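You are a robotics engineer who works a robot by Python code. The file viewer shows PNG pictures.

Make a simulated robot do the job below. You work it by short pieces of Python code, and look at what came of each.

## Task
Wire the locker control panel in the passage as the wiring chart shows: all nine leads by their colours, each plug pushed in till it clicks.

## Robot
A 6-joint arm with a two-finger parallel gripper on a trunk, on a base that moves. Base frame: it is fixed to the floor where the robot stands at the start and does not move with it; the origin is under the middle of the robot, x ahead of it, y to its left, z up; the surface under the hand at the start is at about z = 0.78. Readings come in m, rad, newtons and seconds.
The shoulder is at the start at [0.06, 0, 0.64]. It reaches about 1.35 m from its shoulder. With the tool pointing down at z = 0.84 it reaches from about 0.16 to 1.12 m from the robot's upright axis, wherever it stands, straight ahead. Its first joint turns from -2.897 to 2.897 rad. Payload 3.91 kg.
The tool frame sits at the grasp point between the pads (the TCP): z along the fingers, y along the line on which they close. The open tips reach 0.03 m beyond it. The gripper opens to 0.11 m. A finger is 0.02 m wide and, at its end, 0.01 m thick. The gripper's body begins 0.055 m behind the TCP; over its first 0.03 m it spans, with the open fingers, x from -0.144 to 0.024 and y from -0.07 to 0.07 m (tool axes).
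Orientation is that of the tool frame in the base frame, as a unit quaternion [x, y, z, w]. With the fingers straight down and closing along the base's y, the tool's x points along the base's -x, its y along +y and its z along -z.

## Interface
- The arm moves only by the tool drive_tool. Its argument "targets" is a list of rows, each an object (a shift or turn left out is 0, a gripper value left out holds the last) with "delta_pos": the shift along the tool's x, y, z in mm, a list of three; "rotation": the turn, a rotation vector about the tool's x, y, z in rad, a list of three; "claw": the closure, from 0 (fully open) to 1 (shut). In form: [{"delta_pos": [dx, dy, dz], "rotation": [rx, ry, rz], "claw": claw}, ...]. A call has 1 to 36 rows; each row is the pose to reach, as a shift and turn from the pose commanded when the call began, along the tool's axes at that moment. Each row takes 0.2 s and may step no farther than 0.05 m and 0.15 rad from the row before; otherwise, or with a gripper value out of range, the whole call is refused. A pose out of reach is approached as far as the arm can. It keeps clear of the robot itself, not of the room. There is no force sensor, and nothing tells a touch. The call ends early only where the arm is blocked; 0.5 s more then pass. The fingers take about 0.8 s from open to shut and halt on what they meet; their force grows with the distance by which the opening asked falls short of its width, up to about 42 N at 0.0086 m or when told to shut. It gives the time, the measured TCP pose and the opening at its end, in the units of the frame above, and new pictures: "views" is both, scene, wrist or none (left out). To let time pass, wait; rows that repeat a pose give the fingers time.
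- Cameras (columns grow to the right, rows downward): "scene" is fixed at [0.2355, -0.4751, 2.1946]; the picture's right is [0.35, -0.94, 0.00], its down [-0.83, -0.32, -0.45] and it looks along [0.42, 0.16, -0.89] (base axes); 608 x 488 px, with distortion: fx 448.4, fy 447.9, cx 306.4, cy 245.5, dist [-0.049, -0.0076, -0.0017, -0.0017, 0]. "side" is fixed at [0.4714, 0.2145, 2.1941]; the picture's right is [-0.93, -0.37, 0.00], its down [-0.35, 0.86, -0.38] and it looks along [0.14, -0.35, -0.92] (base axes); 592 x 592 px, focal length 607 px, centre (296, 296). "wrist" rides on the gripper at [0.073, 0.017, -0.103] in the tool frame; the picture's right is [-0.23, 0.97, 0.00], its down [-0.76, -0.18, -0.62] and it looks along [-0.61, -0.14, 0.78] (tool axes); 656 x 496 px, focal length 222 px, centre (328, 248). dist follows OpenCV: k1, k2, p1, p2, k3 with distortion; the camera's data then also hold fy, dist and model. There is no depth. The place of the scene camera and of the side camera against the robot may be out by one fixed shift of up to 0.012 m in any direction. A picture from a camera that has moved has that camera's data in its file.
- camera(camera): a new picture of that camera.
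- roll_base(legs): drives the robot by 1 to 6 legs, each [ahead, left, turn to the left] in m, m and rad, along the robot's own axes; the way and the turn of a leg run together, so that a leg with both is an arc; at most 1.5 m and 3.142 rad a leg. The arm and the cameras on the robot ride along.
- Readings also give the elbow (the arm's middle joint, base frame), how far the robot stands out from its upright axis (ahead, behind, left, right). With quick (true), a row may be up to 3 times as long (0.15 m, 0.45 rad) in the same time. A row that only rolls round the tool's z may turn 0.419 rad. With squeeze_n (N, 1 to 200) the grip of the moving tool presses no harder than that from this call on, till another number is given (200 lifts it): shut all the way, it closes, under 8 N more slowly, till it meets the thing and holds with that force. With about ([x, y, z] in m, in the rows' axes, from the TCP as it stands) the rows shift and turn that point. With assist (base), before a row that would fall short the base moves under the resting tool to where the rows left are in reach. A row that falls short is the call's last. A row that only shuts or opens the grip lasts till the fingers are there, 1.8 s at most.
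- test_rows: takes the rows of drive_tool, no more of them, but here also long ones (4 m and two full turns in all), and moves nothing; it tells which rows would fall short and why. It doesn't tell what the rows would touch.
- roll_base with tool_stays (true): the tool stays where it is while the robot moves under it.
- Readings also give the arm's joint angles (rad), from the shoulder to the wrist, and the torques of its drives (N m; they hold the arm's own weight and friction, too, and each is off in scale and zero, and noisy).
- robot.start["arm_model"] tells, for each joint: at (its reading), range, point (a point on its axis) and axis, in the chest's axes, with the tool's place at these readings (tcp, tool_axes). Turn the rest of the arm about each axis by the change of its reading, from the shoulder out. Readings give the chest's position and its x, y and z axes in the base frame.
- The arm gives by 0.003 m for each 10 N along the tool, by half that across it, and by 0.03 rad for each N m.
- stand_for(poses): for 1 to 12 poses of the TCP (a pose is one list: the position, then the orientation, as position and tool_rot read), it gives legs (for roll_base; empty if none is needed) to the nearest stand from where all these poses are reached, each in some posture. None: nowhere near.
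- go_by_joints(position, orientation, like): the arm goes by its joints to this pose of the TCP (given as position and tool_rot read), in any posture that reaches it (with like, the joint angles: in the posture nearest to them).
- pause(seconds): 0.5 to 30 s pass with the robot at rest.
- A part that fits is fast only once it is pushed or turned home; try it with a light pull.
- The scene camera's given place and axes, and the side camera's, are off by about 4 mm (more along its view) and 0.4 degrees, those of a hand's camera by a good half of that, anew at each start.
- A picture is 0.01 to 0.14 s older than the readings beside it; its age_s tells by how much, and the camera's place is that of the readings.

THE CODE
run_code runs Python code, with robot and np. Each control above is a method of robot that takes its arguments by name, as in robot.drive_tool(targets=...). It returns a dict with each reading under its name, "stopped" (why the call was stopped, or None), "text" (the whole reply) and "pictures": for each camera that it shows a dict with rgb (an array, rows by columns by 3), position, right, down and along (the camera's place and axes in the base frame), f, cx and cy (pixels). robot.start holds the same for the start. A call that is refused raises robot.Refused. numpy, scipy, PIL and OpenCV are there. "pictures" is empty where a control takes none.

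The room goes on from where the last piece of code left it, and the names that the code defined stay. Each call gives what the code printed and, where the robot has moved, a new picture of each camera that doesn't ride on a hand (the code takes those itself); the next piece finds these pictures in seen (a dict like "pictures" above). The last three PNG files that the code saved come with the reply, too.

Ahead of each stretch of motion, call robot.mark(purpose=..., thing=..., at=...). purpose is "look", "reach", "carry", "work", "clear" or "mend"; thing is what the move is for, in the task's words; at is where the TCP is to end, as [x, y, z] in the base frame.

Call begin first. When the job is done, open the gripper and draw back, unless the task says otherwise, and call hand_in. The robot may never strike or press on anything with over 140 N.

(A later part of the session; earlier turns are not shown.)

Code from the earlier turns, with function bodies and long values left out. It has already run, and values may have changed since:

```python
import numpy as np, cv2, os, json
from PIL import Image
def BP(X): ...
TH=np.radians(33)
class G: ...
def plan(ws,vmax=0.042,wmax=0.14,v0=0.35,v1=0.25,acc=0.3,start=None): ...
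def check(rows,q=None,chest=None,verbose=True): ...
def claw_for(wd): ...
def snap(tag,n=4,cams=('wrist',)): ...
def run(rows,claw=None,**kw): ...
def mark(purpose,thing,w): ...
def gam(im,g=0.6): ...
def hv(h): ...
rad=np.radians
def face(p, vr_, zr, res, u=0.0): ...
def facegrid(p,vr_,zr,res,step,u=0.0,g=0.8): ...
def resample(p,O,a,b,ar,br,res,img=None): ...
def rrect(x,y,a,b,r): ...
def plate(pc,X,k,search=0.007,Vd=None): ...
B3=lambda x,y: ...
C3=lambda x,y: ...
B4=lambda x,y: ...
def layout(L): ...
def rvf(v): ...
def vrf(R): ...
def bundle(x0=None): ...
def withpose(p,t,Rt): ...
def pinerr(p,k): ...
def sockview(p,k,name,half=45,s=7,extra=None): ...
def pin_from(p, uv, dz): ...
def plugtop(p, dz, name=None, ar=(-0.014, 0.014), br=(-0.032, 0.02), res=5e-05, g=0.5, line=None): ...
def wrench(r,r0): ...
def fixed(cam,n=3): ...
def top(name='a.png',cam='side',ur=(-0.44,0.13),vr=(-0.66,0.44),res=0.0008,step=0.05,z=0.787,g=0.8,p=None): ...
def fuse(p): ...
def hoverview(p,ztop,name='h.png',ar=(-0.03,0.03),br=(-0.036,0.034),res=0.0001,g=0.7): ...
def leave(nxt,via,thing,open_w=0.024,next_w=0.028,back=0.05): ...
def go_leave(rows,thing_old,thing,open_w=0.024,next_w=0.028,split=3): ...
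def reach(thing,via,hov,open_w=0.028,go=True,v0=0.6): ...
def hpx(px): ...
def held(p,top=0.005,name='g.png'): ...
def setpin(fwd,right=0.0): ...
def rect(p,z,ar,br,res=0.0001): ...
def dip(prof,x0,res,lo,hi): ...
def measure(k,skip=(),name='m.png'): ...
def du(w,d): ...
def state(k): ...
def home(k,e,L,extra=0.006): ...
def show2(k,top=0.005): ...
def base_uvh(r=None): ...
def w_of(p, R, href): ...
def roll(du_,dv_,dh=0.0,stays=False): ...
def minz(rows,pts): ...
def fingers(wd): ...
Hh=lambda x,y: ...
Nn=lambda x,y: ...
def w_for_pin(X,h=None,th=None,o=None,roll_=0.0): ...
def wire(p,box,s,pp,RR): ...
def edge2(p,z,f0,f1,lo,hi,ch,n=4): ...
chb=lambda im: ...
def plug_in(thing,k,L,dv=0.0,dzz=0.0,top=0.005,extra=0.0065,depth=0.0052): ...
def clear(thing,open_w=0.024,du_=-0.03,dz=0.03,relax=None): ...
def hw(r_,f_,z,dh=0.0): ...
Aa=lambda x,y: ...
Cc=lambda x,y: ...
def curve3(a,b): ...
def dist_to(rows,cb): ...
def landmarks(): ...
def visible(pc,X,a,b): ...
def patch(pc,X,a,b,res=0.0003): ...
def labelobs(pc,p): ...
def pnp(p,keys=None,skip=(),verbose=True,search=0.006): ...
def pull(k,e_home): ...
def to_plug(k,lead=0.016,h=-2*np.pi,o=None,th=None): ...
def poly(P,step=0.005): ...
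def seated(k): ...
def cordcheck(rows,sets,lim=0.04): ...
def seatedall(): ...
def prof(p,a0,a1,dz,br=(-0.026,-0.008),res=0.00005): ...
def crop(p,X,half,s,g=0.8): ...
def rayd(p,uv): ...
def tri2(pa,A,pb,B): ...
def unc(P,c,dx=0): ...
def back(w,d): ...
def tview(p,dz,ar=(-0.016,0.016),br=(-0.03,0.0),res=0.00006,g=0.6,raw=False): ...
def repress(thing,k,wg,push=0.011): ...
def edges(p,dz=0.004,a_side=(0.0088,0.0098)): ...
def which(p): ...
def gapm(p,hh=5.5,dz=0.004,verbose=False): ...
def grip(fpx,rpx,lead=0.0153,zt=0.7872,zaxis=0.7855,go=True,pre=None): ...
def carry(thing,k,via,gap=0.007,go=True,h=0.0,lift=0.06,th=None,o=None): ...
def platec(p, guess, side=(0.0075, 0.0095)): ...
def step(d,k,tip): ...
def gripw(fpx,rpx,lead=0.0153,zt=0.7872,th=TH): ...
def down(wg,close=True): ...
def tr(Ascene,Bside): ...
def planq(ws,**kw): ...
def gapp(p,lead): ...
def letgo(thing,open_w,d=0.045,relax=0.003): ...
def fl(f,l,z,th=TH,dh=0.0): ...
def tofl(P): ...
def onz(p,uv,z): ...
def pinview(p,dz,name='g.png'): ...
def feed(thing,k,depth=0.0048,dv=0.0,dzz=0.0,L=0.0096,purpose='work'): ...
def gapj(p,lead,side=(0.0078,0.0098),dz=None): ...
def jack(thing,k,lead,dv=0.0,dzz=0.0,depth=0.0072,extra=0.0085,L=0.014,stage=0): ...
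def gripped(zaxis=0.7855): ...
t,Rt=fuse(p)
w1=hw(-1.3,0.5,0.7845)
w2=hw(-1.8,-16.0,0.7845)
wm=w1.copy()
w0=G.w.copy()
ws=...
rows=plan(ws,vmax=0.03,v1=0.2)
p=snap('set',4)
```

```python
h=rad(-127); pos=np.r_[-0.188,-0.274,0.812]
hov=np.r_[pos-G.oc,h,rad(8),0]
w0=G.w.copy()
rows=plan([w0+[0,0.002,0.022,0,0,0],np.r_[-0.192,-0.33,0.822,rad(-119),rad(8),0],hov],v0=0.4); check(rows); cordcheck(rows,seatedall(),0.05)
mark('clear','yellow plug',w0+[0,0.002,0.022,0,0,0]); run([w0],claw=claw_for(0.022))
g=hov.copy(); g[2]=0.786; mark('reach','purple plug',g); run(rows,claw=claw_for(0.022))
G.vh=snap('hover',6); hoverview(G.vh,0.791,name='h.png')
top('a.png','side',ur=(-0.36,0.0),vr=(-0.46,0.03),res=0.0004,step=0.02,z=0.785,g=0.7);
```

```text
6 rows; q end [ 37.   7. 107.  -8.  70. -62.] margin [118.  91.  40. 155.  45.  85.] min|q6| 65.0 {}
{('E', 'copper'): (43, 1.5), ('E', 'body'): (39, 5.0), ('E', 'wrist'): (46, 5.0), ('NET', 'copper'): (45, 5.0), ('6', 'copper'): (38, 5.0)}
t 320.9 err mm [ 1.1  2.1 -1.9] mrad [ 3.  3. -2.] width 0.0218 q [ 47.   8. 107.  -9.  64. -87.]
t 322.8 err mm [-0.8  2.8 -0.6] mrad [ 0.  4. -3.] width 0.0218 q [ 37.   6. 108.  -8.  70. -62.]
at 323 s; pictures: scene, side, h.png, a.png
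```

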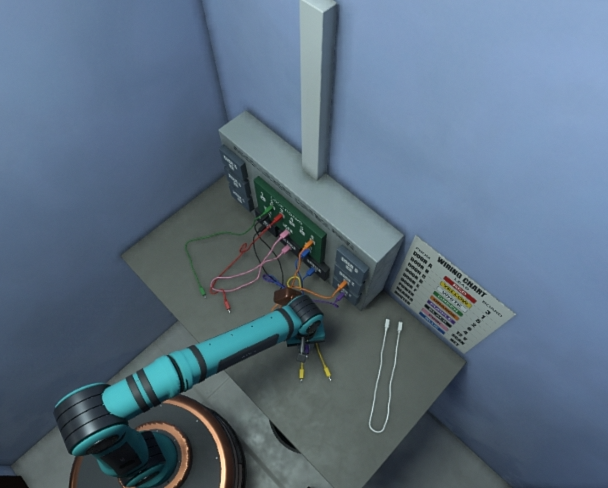

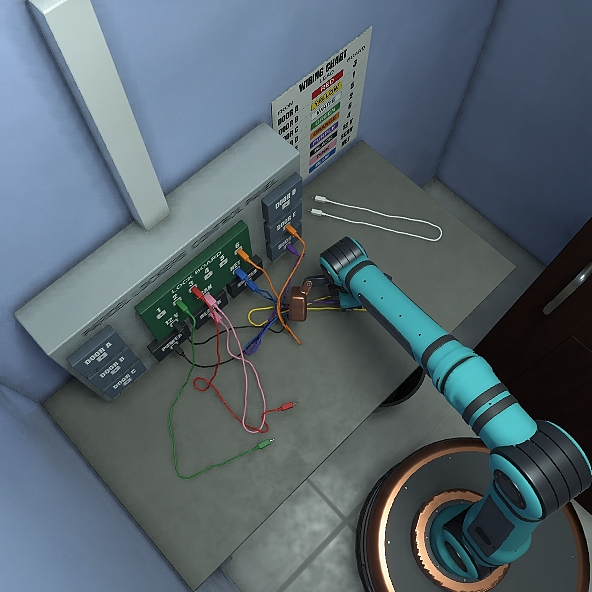

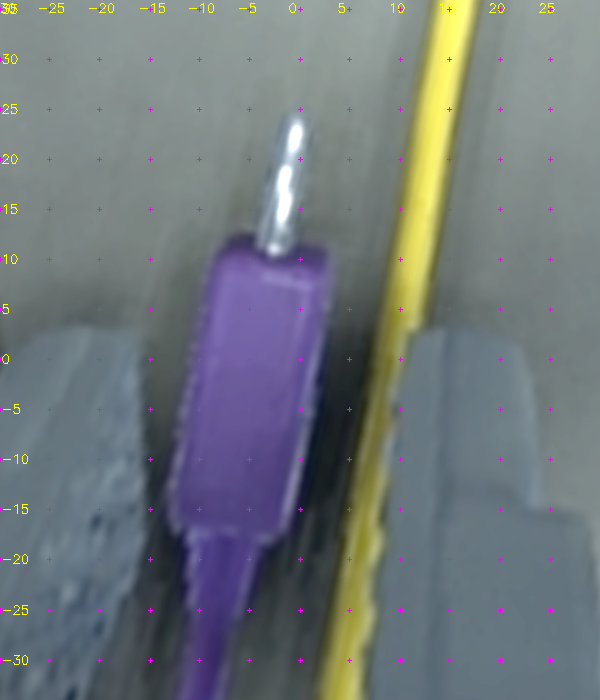

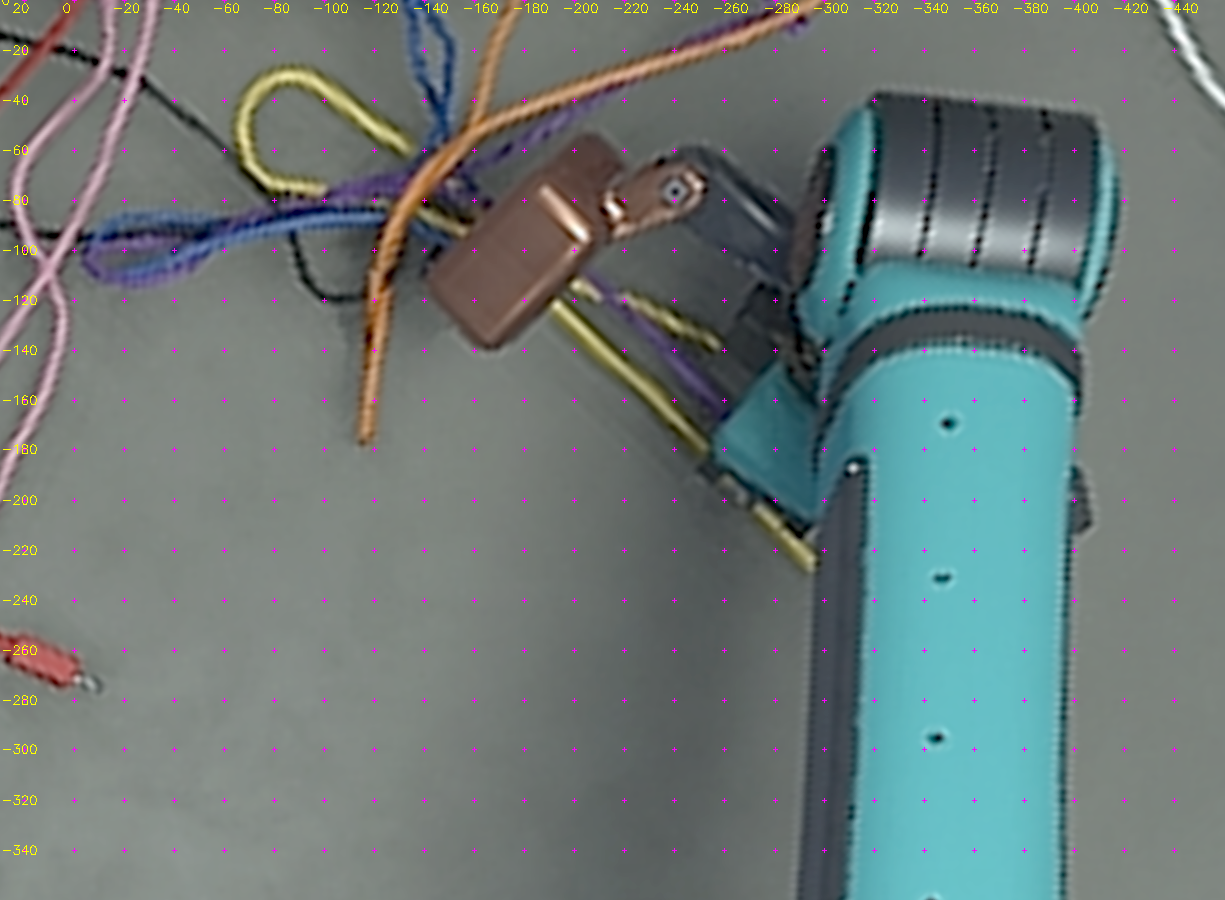

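```python
wg=gripw((268,280),(230,535),lead=0.0153,zt=0.7860,th=rad(8)); wg[3]=rad(-130)
print(wg); cordcheck([wg,wg],seatedall(),0.05)
G.claw=claw_for(0.018)
r=down(wg)
p=snap('grip',6); hoverview(p,0.791,name='h.png')
```

```text
plug [-0.1916 -0.2825  0.791 ] heading -135.5 len 25.8
[-0.181  -0.2745  0.7855 -2.2689  0.1396  0.    ]
{('E', 'body'): (32, 0.0), ('E', 'wrist'): (22, 0.0), ('NET', 'copper'): (33, 0.0)}
4 rows; q end [ 37.   8. 108.  -8.  68. -59.] margin [127.  91.  39. 156.  46. 111.] min|q6| 68.0 {}
t 324.5 err mm [-0.8  1.4 -1. ] mrad [-1.  9. -7.] width 0.0107 q [ 37.   8. 108.  -8.  68. -58.]
at 325 s; pictures: scene, side, h.png
```

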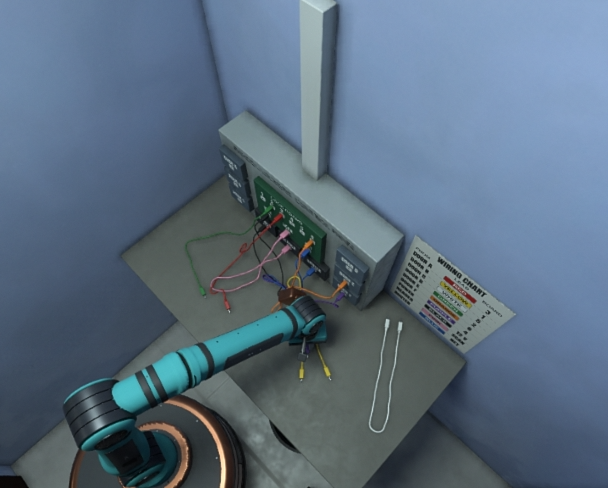

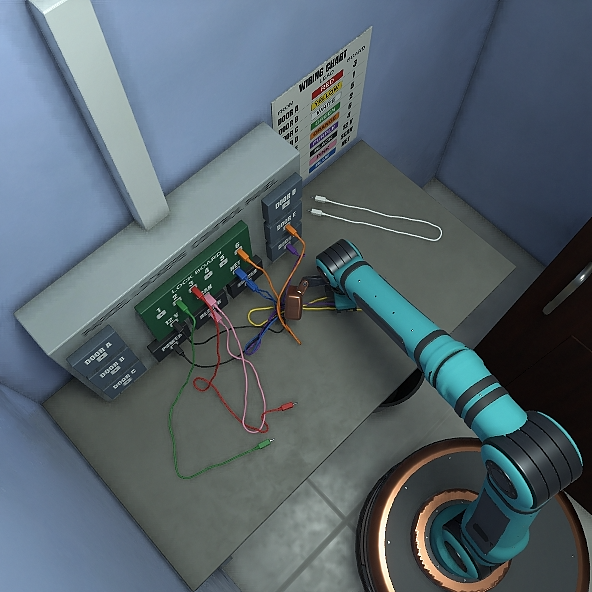

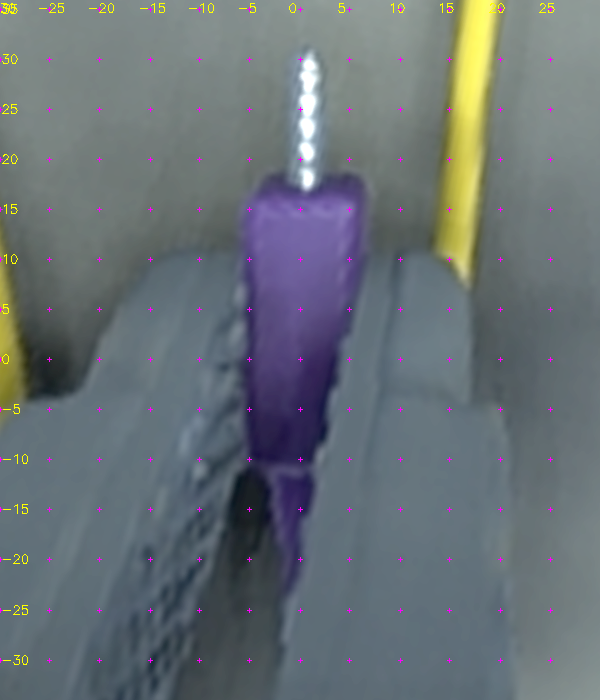

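```python
w0=G.w.copy(); zs=w0[2]
we=np.r_[-0.246,-0.217,zs,rad(-88),rad(8),0]
ws=[w0+[-0.006,-0.002,0.02,0.03,0,0], np.r_[-0.222,-0.247,0.813,rad(-108),rad(8),0], we+[0.003,-0.003,0.014,-0.03,0,0], we]
rows=plan(ws,vmax=0.03,v1=0.2); check(rows); cordcheck(rows,seatedall())
mark('carry','purple plug',we); r=run(rows)
top('a.png','side',ur=(-0.36,0.0),vr=(-0.40,0.09),res=0.0004,step=0.02,z=0.785,g=0.7);
top('b.png','scene',ur=(-0.36,0.0),vr=(-0.40,0.09),res=0.0004,step=0.02,z=0.785,g=0.7);
G.vh=snap('set',6); hoverview(G.vh,0.791,name='h.png');
```

```text
9 rows; q end [ 32.  -1. 119.  -9.  61. -95.] margin [127.  83.  28. 155.  46.  77.] min|q6| 61.0 {}
{('E', 'body'): (34, 0.5), ('E', 'wrist'): (30, 0.0), ('NET', 'copper'): (37, 0.0), ('6', 'copper'): (40, 1.5)}
t 326.8 err mm [0.5 3.  1.5] mrad [-1.  7. -9.] width 0.0107 q [ 32.  -1. 118.  -9.  62. -94.]
at 327 s; pictures: scene, side, a.png, b.png, h.png
```

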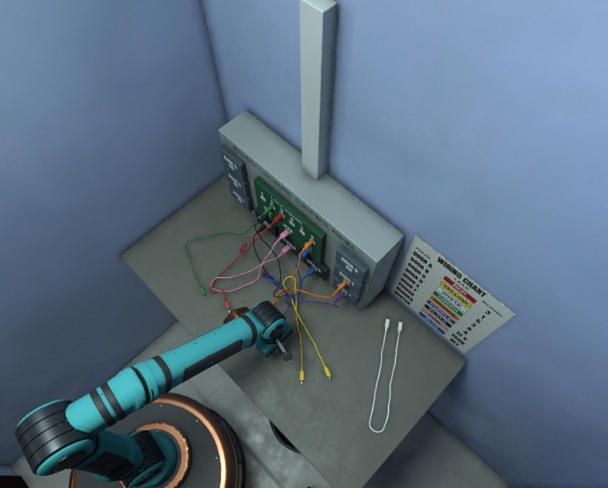

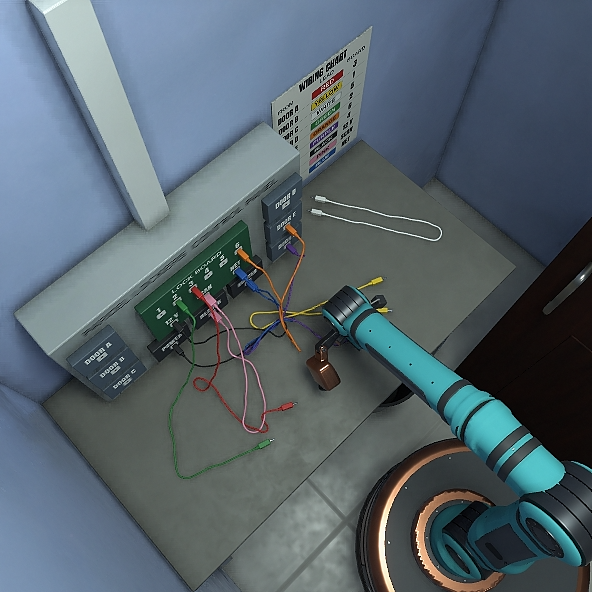

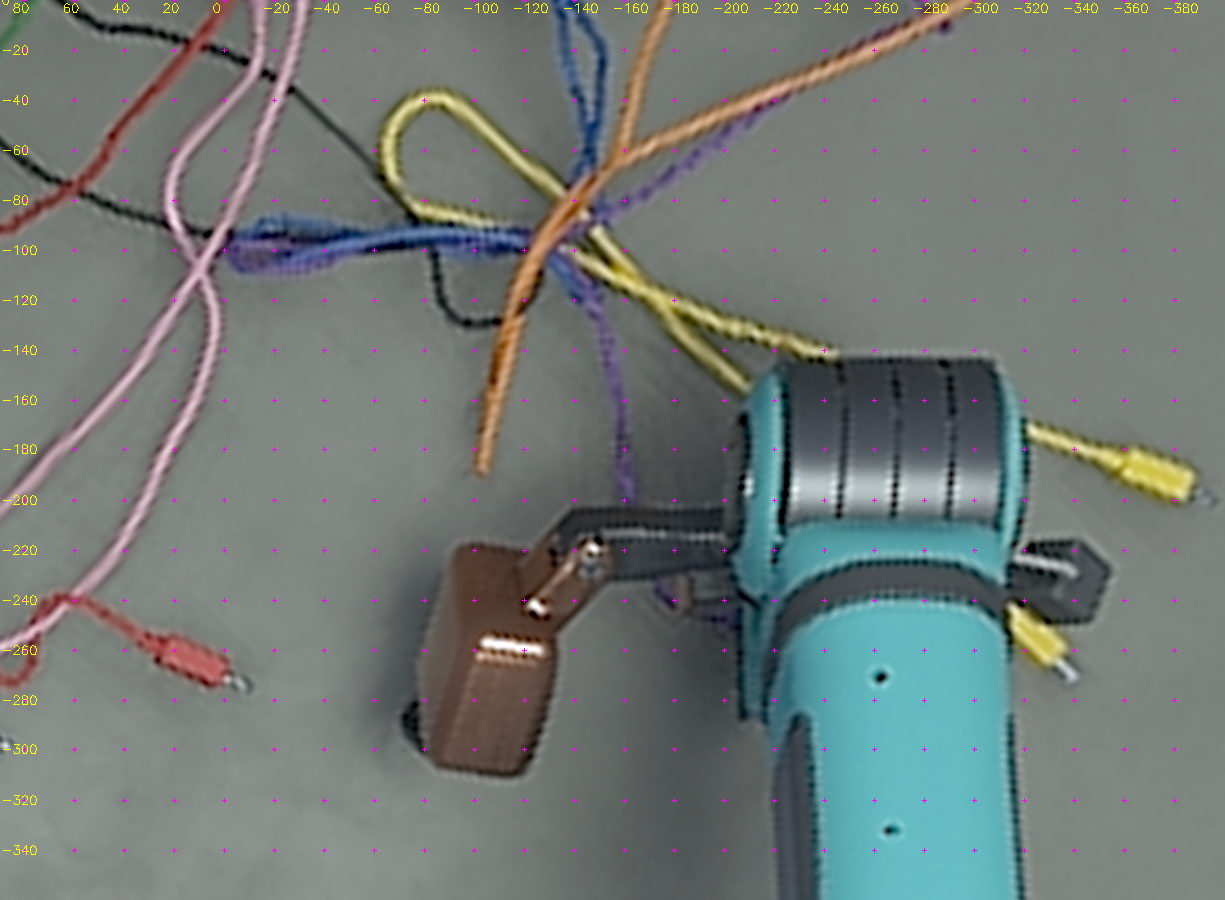

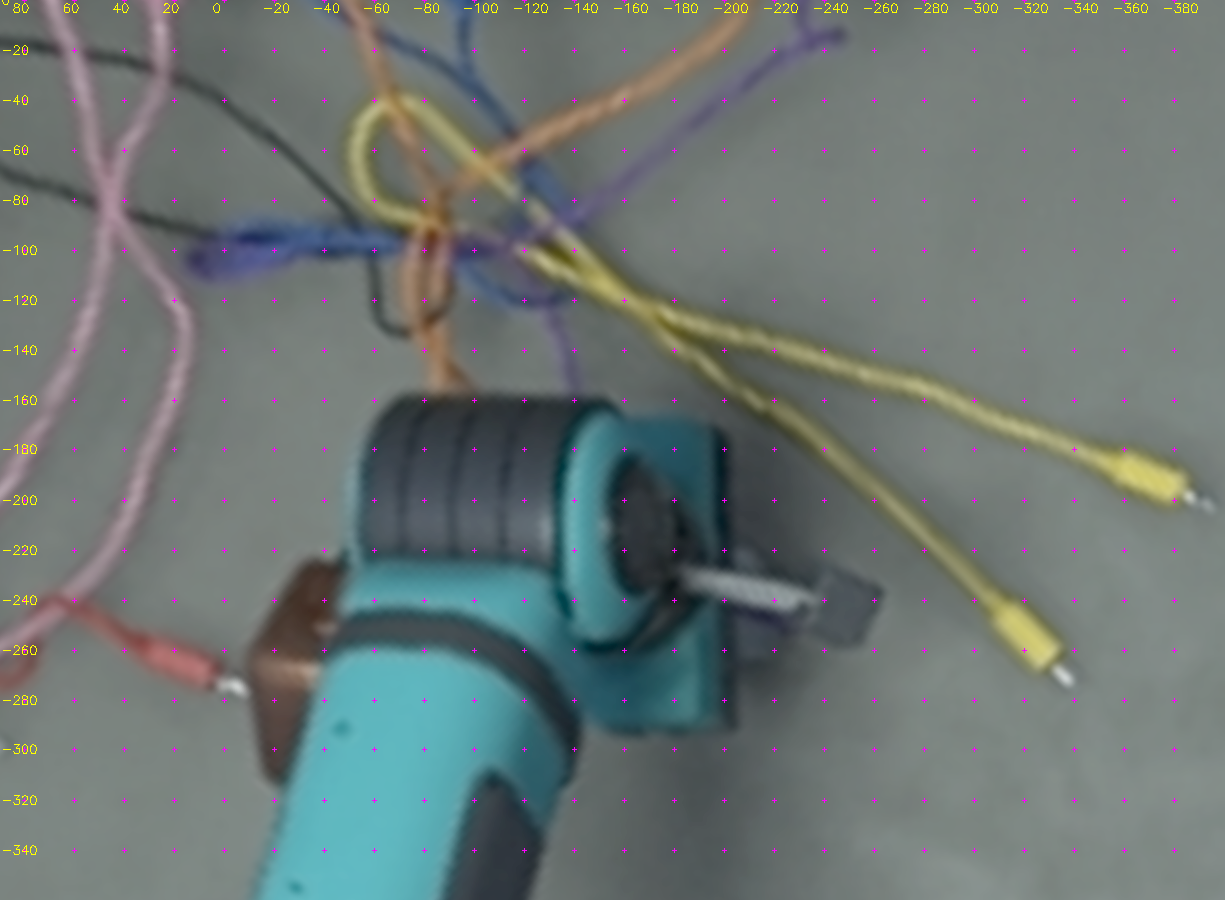

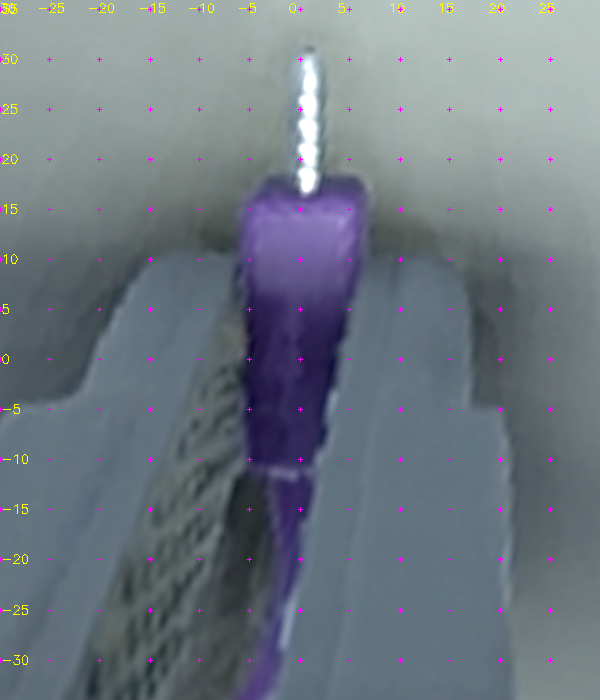

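```python
w0=G.w+[0.007,0.002,-0.0015,0,0,0]
w1=w0.copy(); w1[4]=TH; w1[2]=0.7870-G.oc[2]; w1[3]=rad(-90)
rows=plan([w1],start=w0,v0=0.5,v1=0.35)
# keep the lowest finger corner off the table while leaning
rows[:,2]=np.maximum(rows[:,2],0.7815+0.01*np.sin(rows[:,4])-0.0005)
check(np.vstack([[w0],rows])); cordcheck(rows,seatedall())
mark('reach','purple plug',w1)
r=run(np.vstack([[w0],[w0],rows]),claw=[G.claw]+[claw_for(0.0165)]*(len(rows)+1))
G.vh=snap('hover',6); hoverview(G.vh,0.791,name='h.png');
top('a.png','side',ur=(-0.36,0.0),vr=(-0.40,0.09),res=0.0004,step=0.02,z=0.785,g=0.7);
```

```text
6 rows; q end [ 22.   1. 120. -37.  65. -69.] margin [132.  84.  27. 127.  50.  77.] min|q6| 61.0 {('copper', 'table'): 19}
{}
t 328.6 err mm [0.6 2.2 0.8] mrad [-2. -1. -0.] width 0.0169 q [ 22.   1. 120. -37.  66. -69.]
at 329 s; pictures: scene, side, h.png, a.png
```

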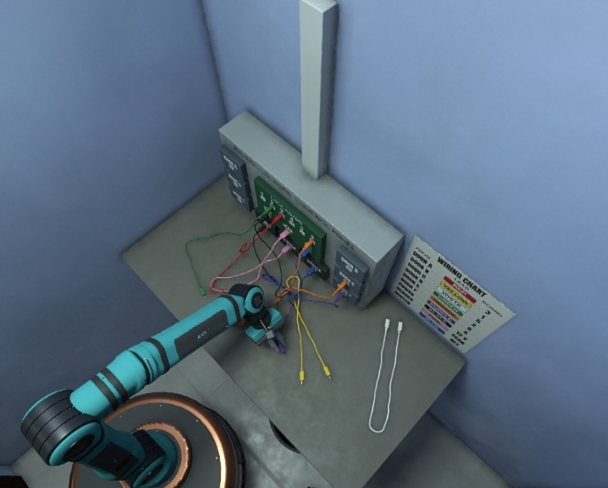

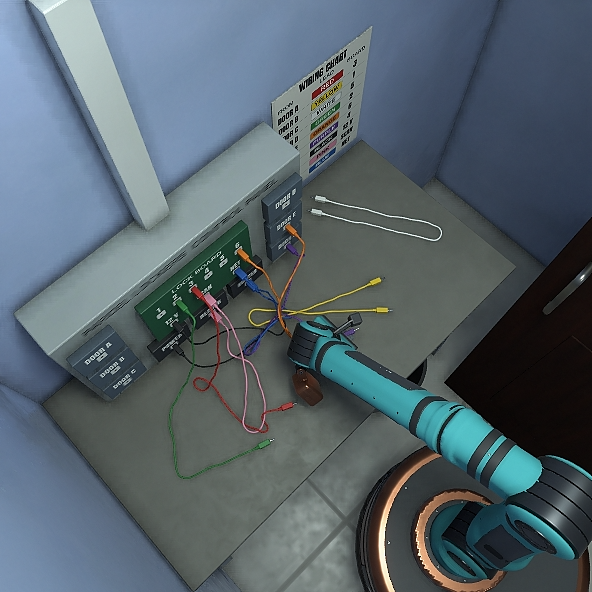

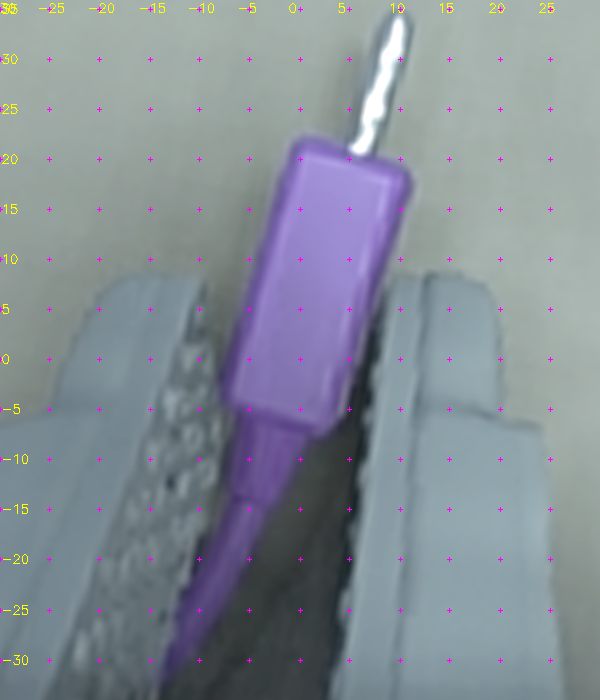

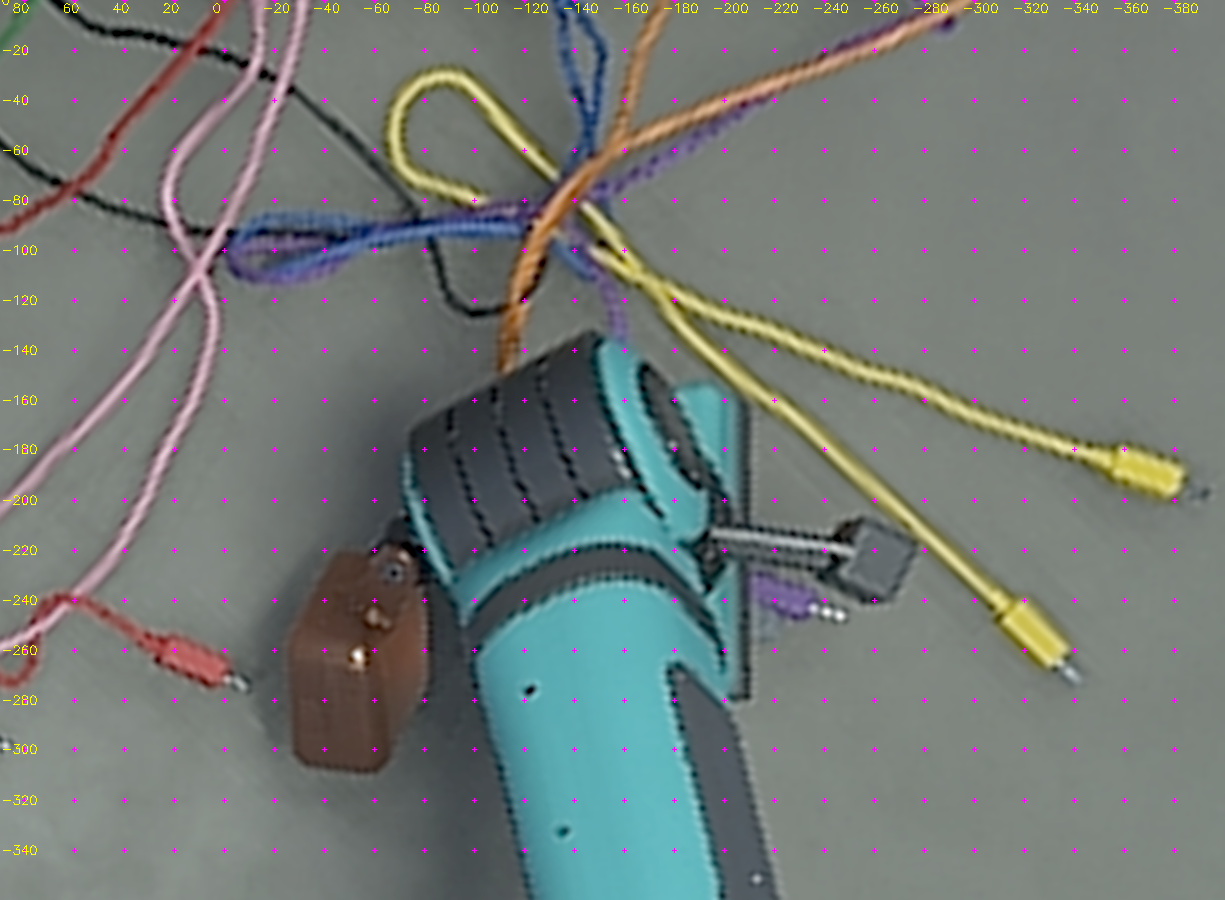

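```python
wg=gripw((350,165),(283,412),lead=0.0150,zt=0.7870); print(wg,G.w); wg[3]=rad(-96); wg[2]=G.w[2]
cordcheck([wg,wg],seatedall())
r=run([wg,wg],claw=[G.claw,1.0]); gripped();
```

```text
plug [-0.2435 -0.2317  0.791 ] heading -105.2 len 25.6
[-0.2403 -0.22    0.7865 -1.8357  0.576   0.    ] [-0.239  -0.215   0.7865 -1.5708  0.576   0.    ]
{}
t 329.9 err mm [1.3 3.4 1. ] mrad [ 1.  2. -7.] width 0.011 q [ 22.   2. 119. -35.  69. -65.]
dz -2.41 cam/read z 1.6 1.0
at 330 s; pictures: scene, side, g.png
```

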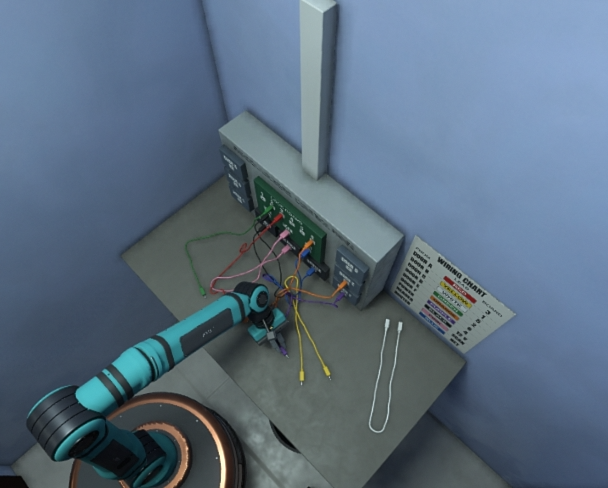

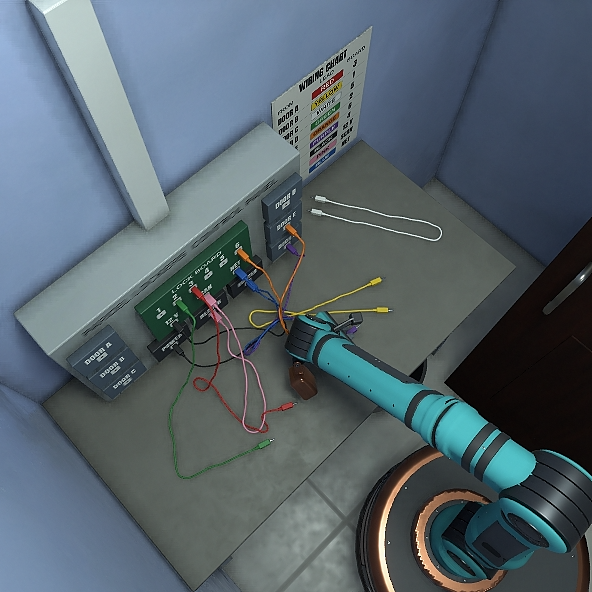

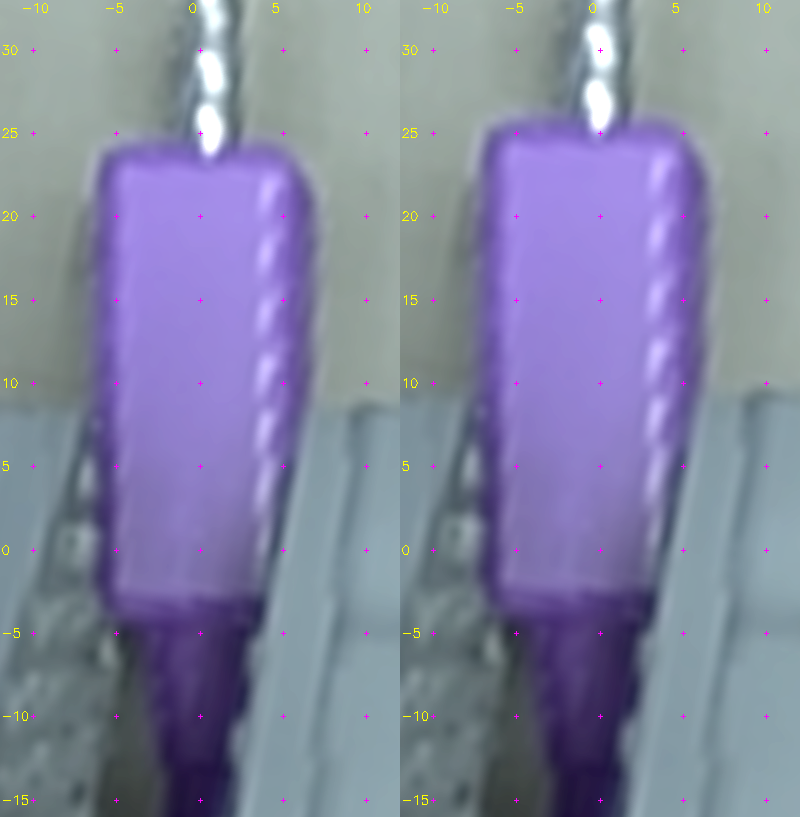

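```python
w1=G.w.copy(); w1[:3]+=0.004*hv(w1[3])+0.001*hv(w1[3]-np.pi/2); w1[3]+=rad(-3); w1[2]-=0.0006
mark('mend','purple plug',w1)
r=run([G.w,w1],claw=claw_for(0.024))
G.vh=snap('hover',6); hoverview(G.vh,0.791,name='h.png');
```

```text
t 331.0 err mm [-0.4  4.4  0.5] mrad [ 2.  7. -1.] width 0.024 q [ 23.   3. 118. -34.  70. -63.]
at 331 s; pictures: scene, side, h.png
```

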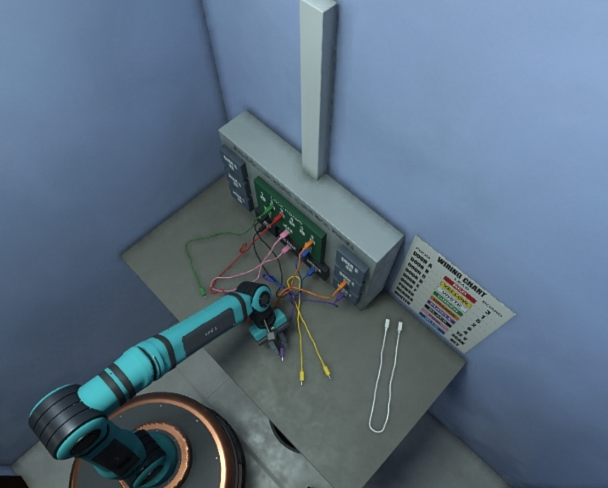

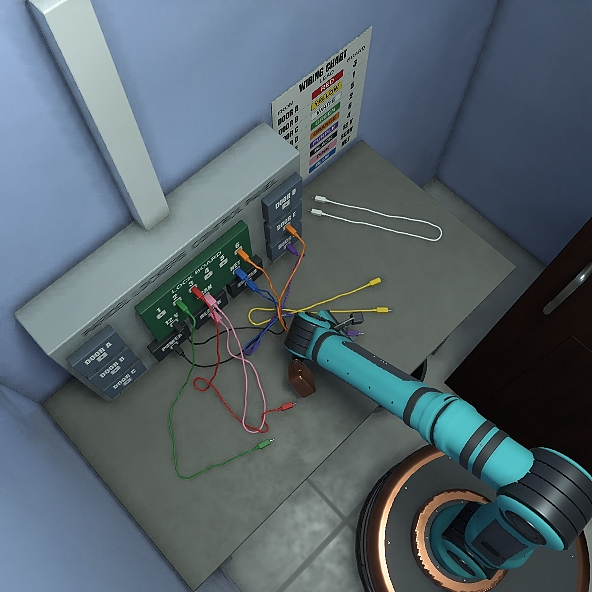

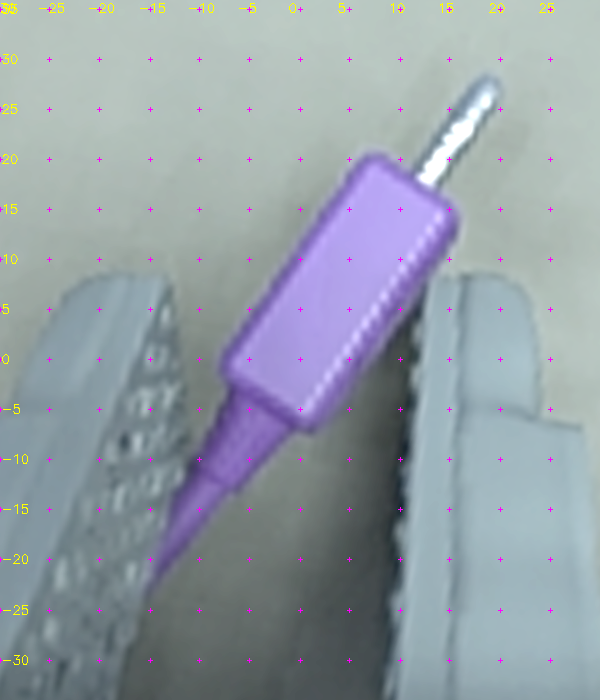

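```python
O,f,rt,h=G.hv
w1=G.w.copy(); d=BP(O+0.0040*rt+0.0072*f)-BP(O); w1[:2]+=d[:2]; w1[3]=rad(-109); print(w1)
rows=np.array([(G.w+w1)/2,w1]); check(rows); cordcheck(rows,seatedall())
mark('mend','purple plug',w1)
r=run(rows,claw=[G.claw,claw_for(0.019)])
G.vh=snap('hover',6); hoverview(G.vh,0.791,name='h.png');
top('a.png','side',ur=(-0.36,0.0),vr=(-0.40,0.09),res=0.0004,step=0.02,z=0.785,g=0.7);
```

```text
[-0.2468 -0.2304  0.7859 -1.9024  0.576   0.    ]
2 rows; q end [ 24.   4. 117. -32.  74. -57.] margin [140.  88.  29. 130.  41. 112.] min|q6| 72.0 {('copper', 'table'): 18}
{}
t 331.9 err mm [0.7 3.7 0.7] mrad [ 2.  3. -3.] width 0.0189 q [ 24.   4. 117. -32.  74. -57.]
at 332 s; pictures: scene, side, h.png, a.png
```

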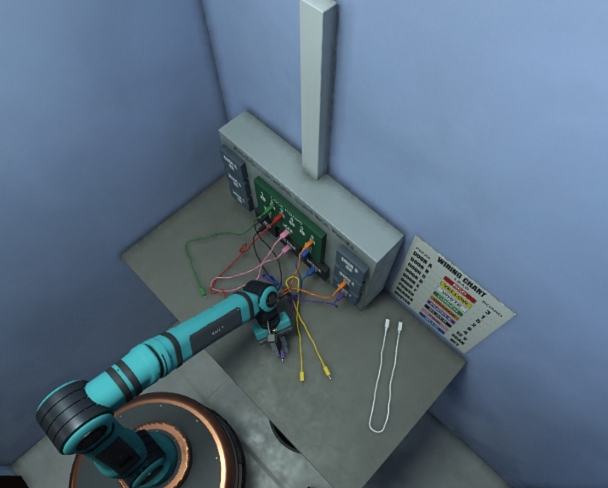

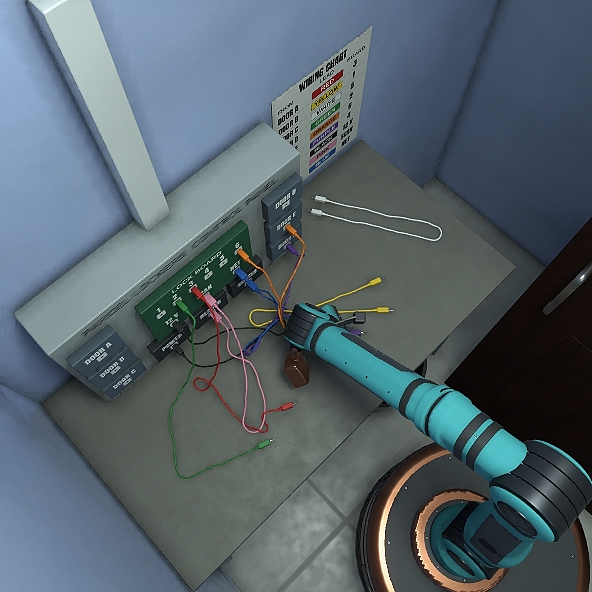

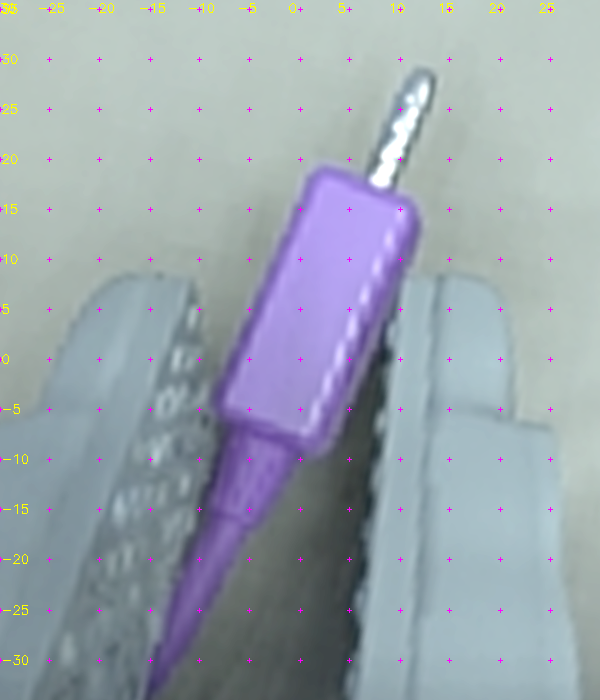

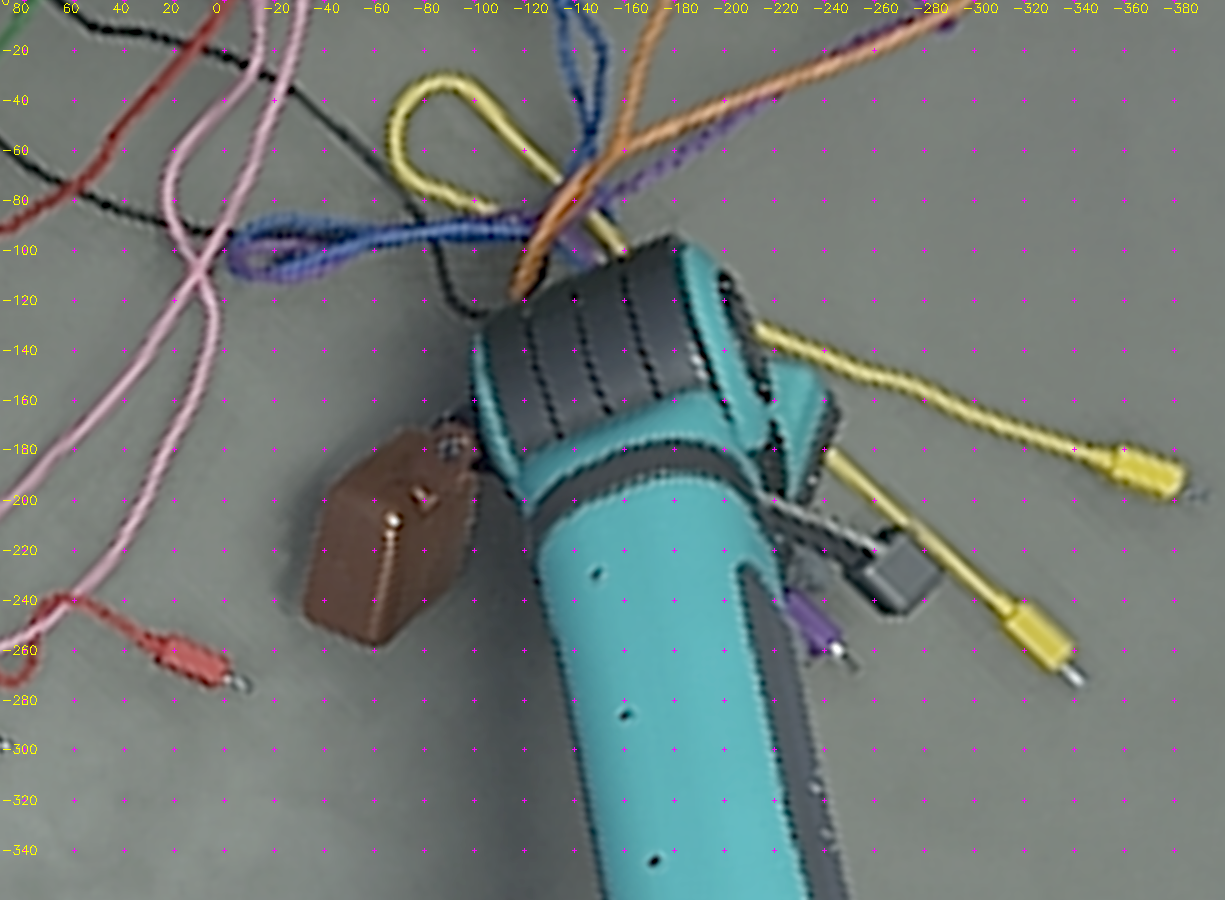

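```python
w1=G.w.copy(); w1[:3]+=0.011*hv(rad(-128)); w1[3]=rad(-114); print(w1)
rows=np.array([0.7*G.w+0.3*w1,w1]); check(rows); cordcheck(rows,seatedall())
mark('mend','purple plug',w1)
r=run(rows,claw=claw_for(0.023))
G.vh=snap('hover',6); hoverview(G.vh,0.791,name='h.png');
```

```text
[-0.2536 -0.2391  0.7859 -1.9897  0.576   0.    ]
2 rows; q end [ 26.   5. 117. -31.  76. -54.] margin [138.  88.  30. 132.  39. 116.] min|q6| 74.0 {('copper', 'table'): 18}
{}
t 332.7 err mm [-0.7  3.2  1.8] mrad [ 5.  5. -8.] width 0.0232 q [ 25.   4. 117. -31.  76. -54.]
at 333 s; pictures: scene, side, h.png
```

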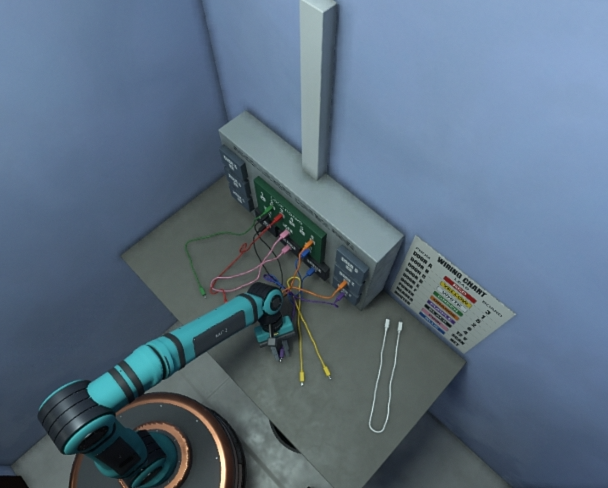

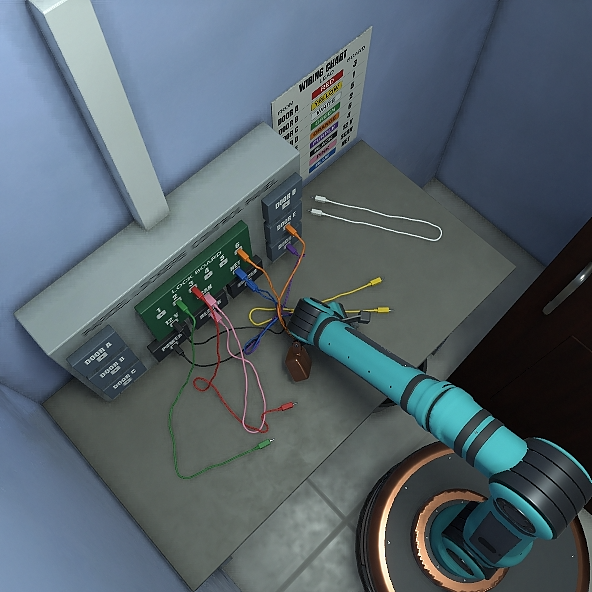

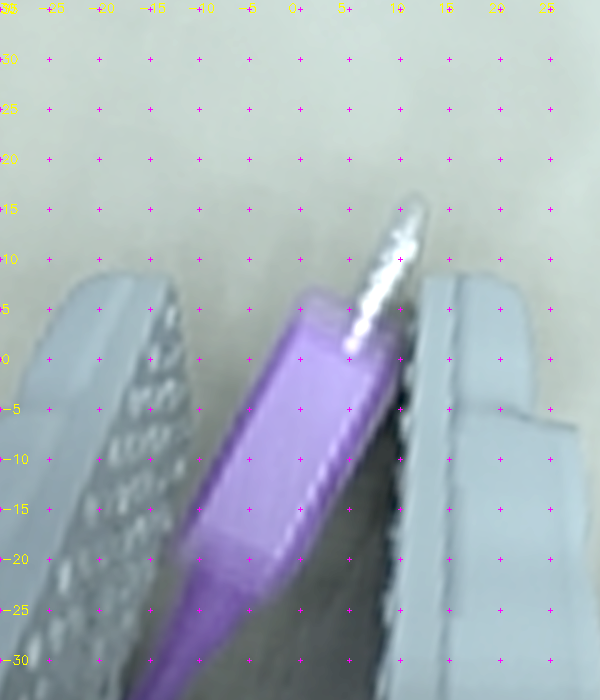

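```python
G.vh=snap('hover',6); hoverview(G.vh,0.791,name='h.png');
top('a.png','side',ur=(-0.36,0.0),vr=(-0.40,0.09),res=0.0004,step=0.02,z=0.785,g=0.7);
```

```text
at 333 s; pictures: h.png, a.png
```

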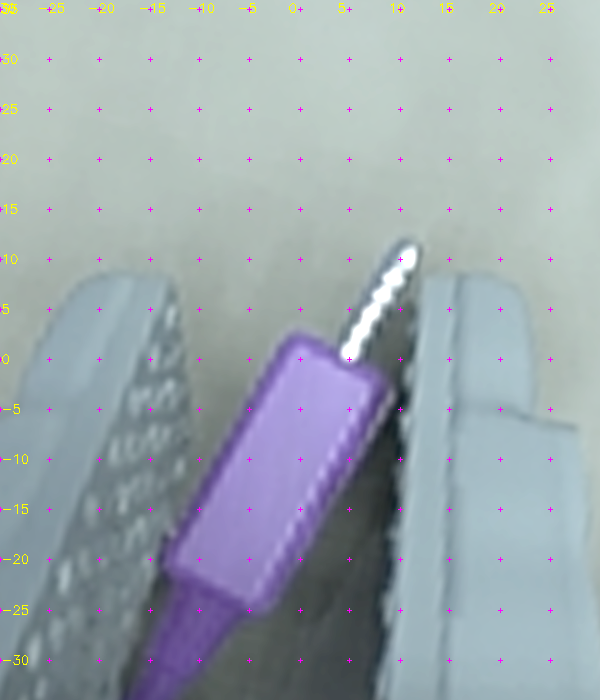

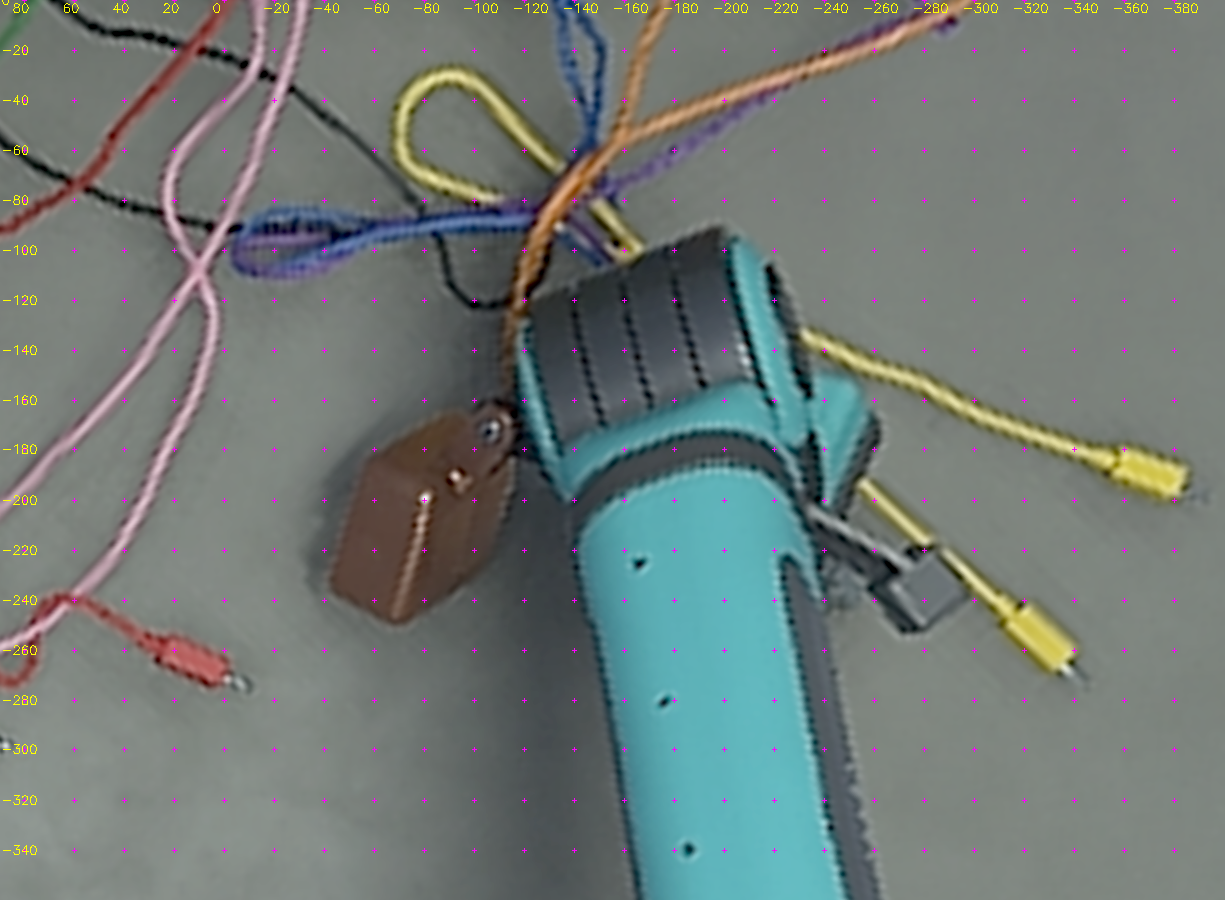

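```python
O,f,rt,h=G.hv
w1=G.w.copy(); d=BP(O-0.0026*rt-0.0122*f)-BP(O); w1[:2]+=d[:2]; w1[3]=rad(-113); w1[2]-=0.0004; print(w1)
mark('mend','purple plug',w1)
r=run([0.7*G.w+0.3*w1,w1],claw=claw_for(0.030))
G.vh=snap('hover',6); hoverview(G.vh,0.791,name='h.png');
```

```text
[-0.2463 -0.229   0.7855 -1.9722  0.576   0.    ]
t 333.6 err mm [-0.8  1.   0.1] mrad [-3.  3. -5.] width 0.0297 q [ 24.   5. 116. -31.  76. -54.]
at 334 s; pictures: scene, side, h.png
```

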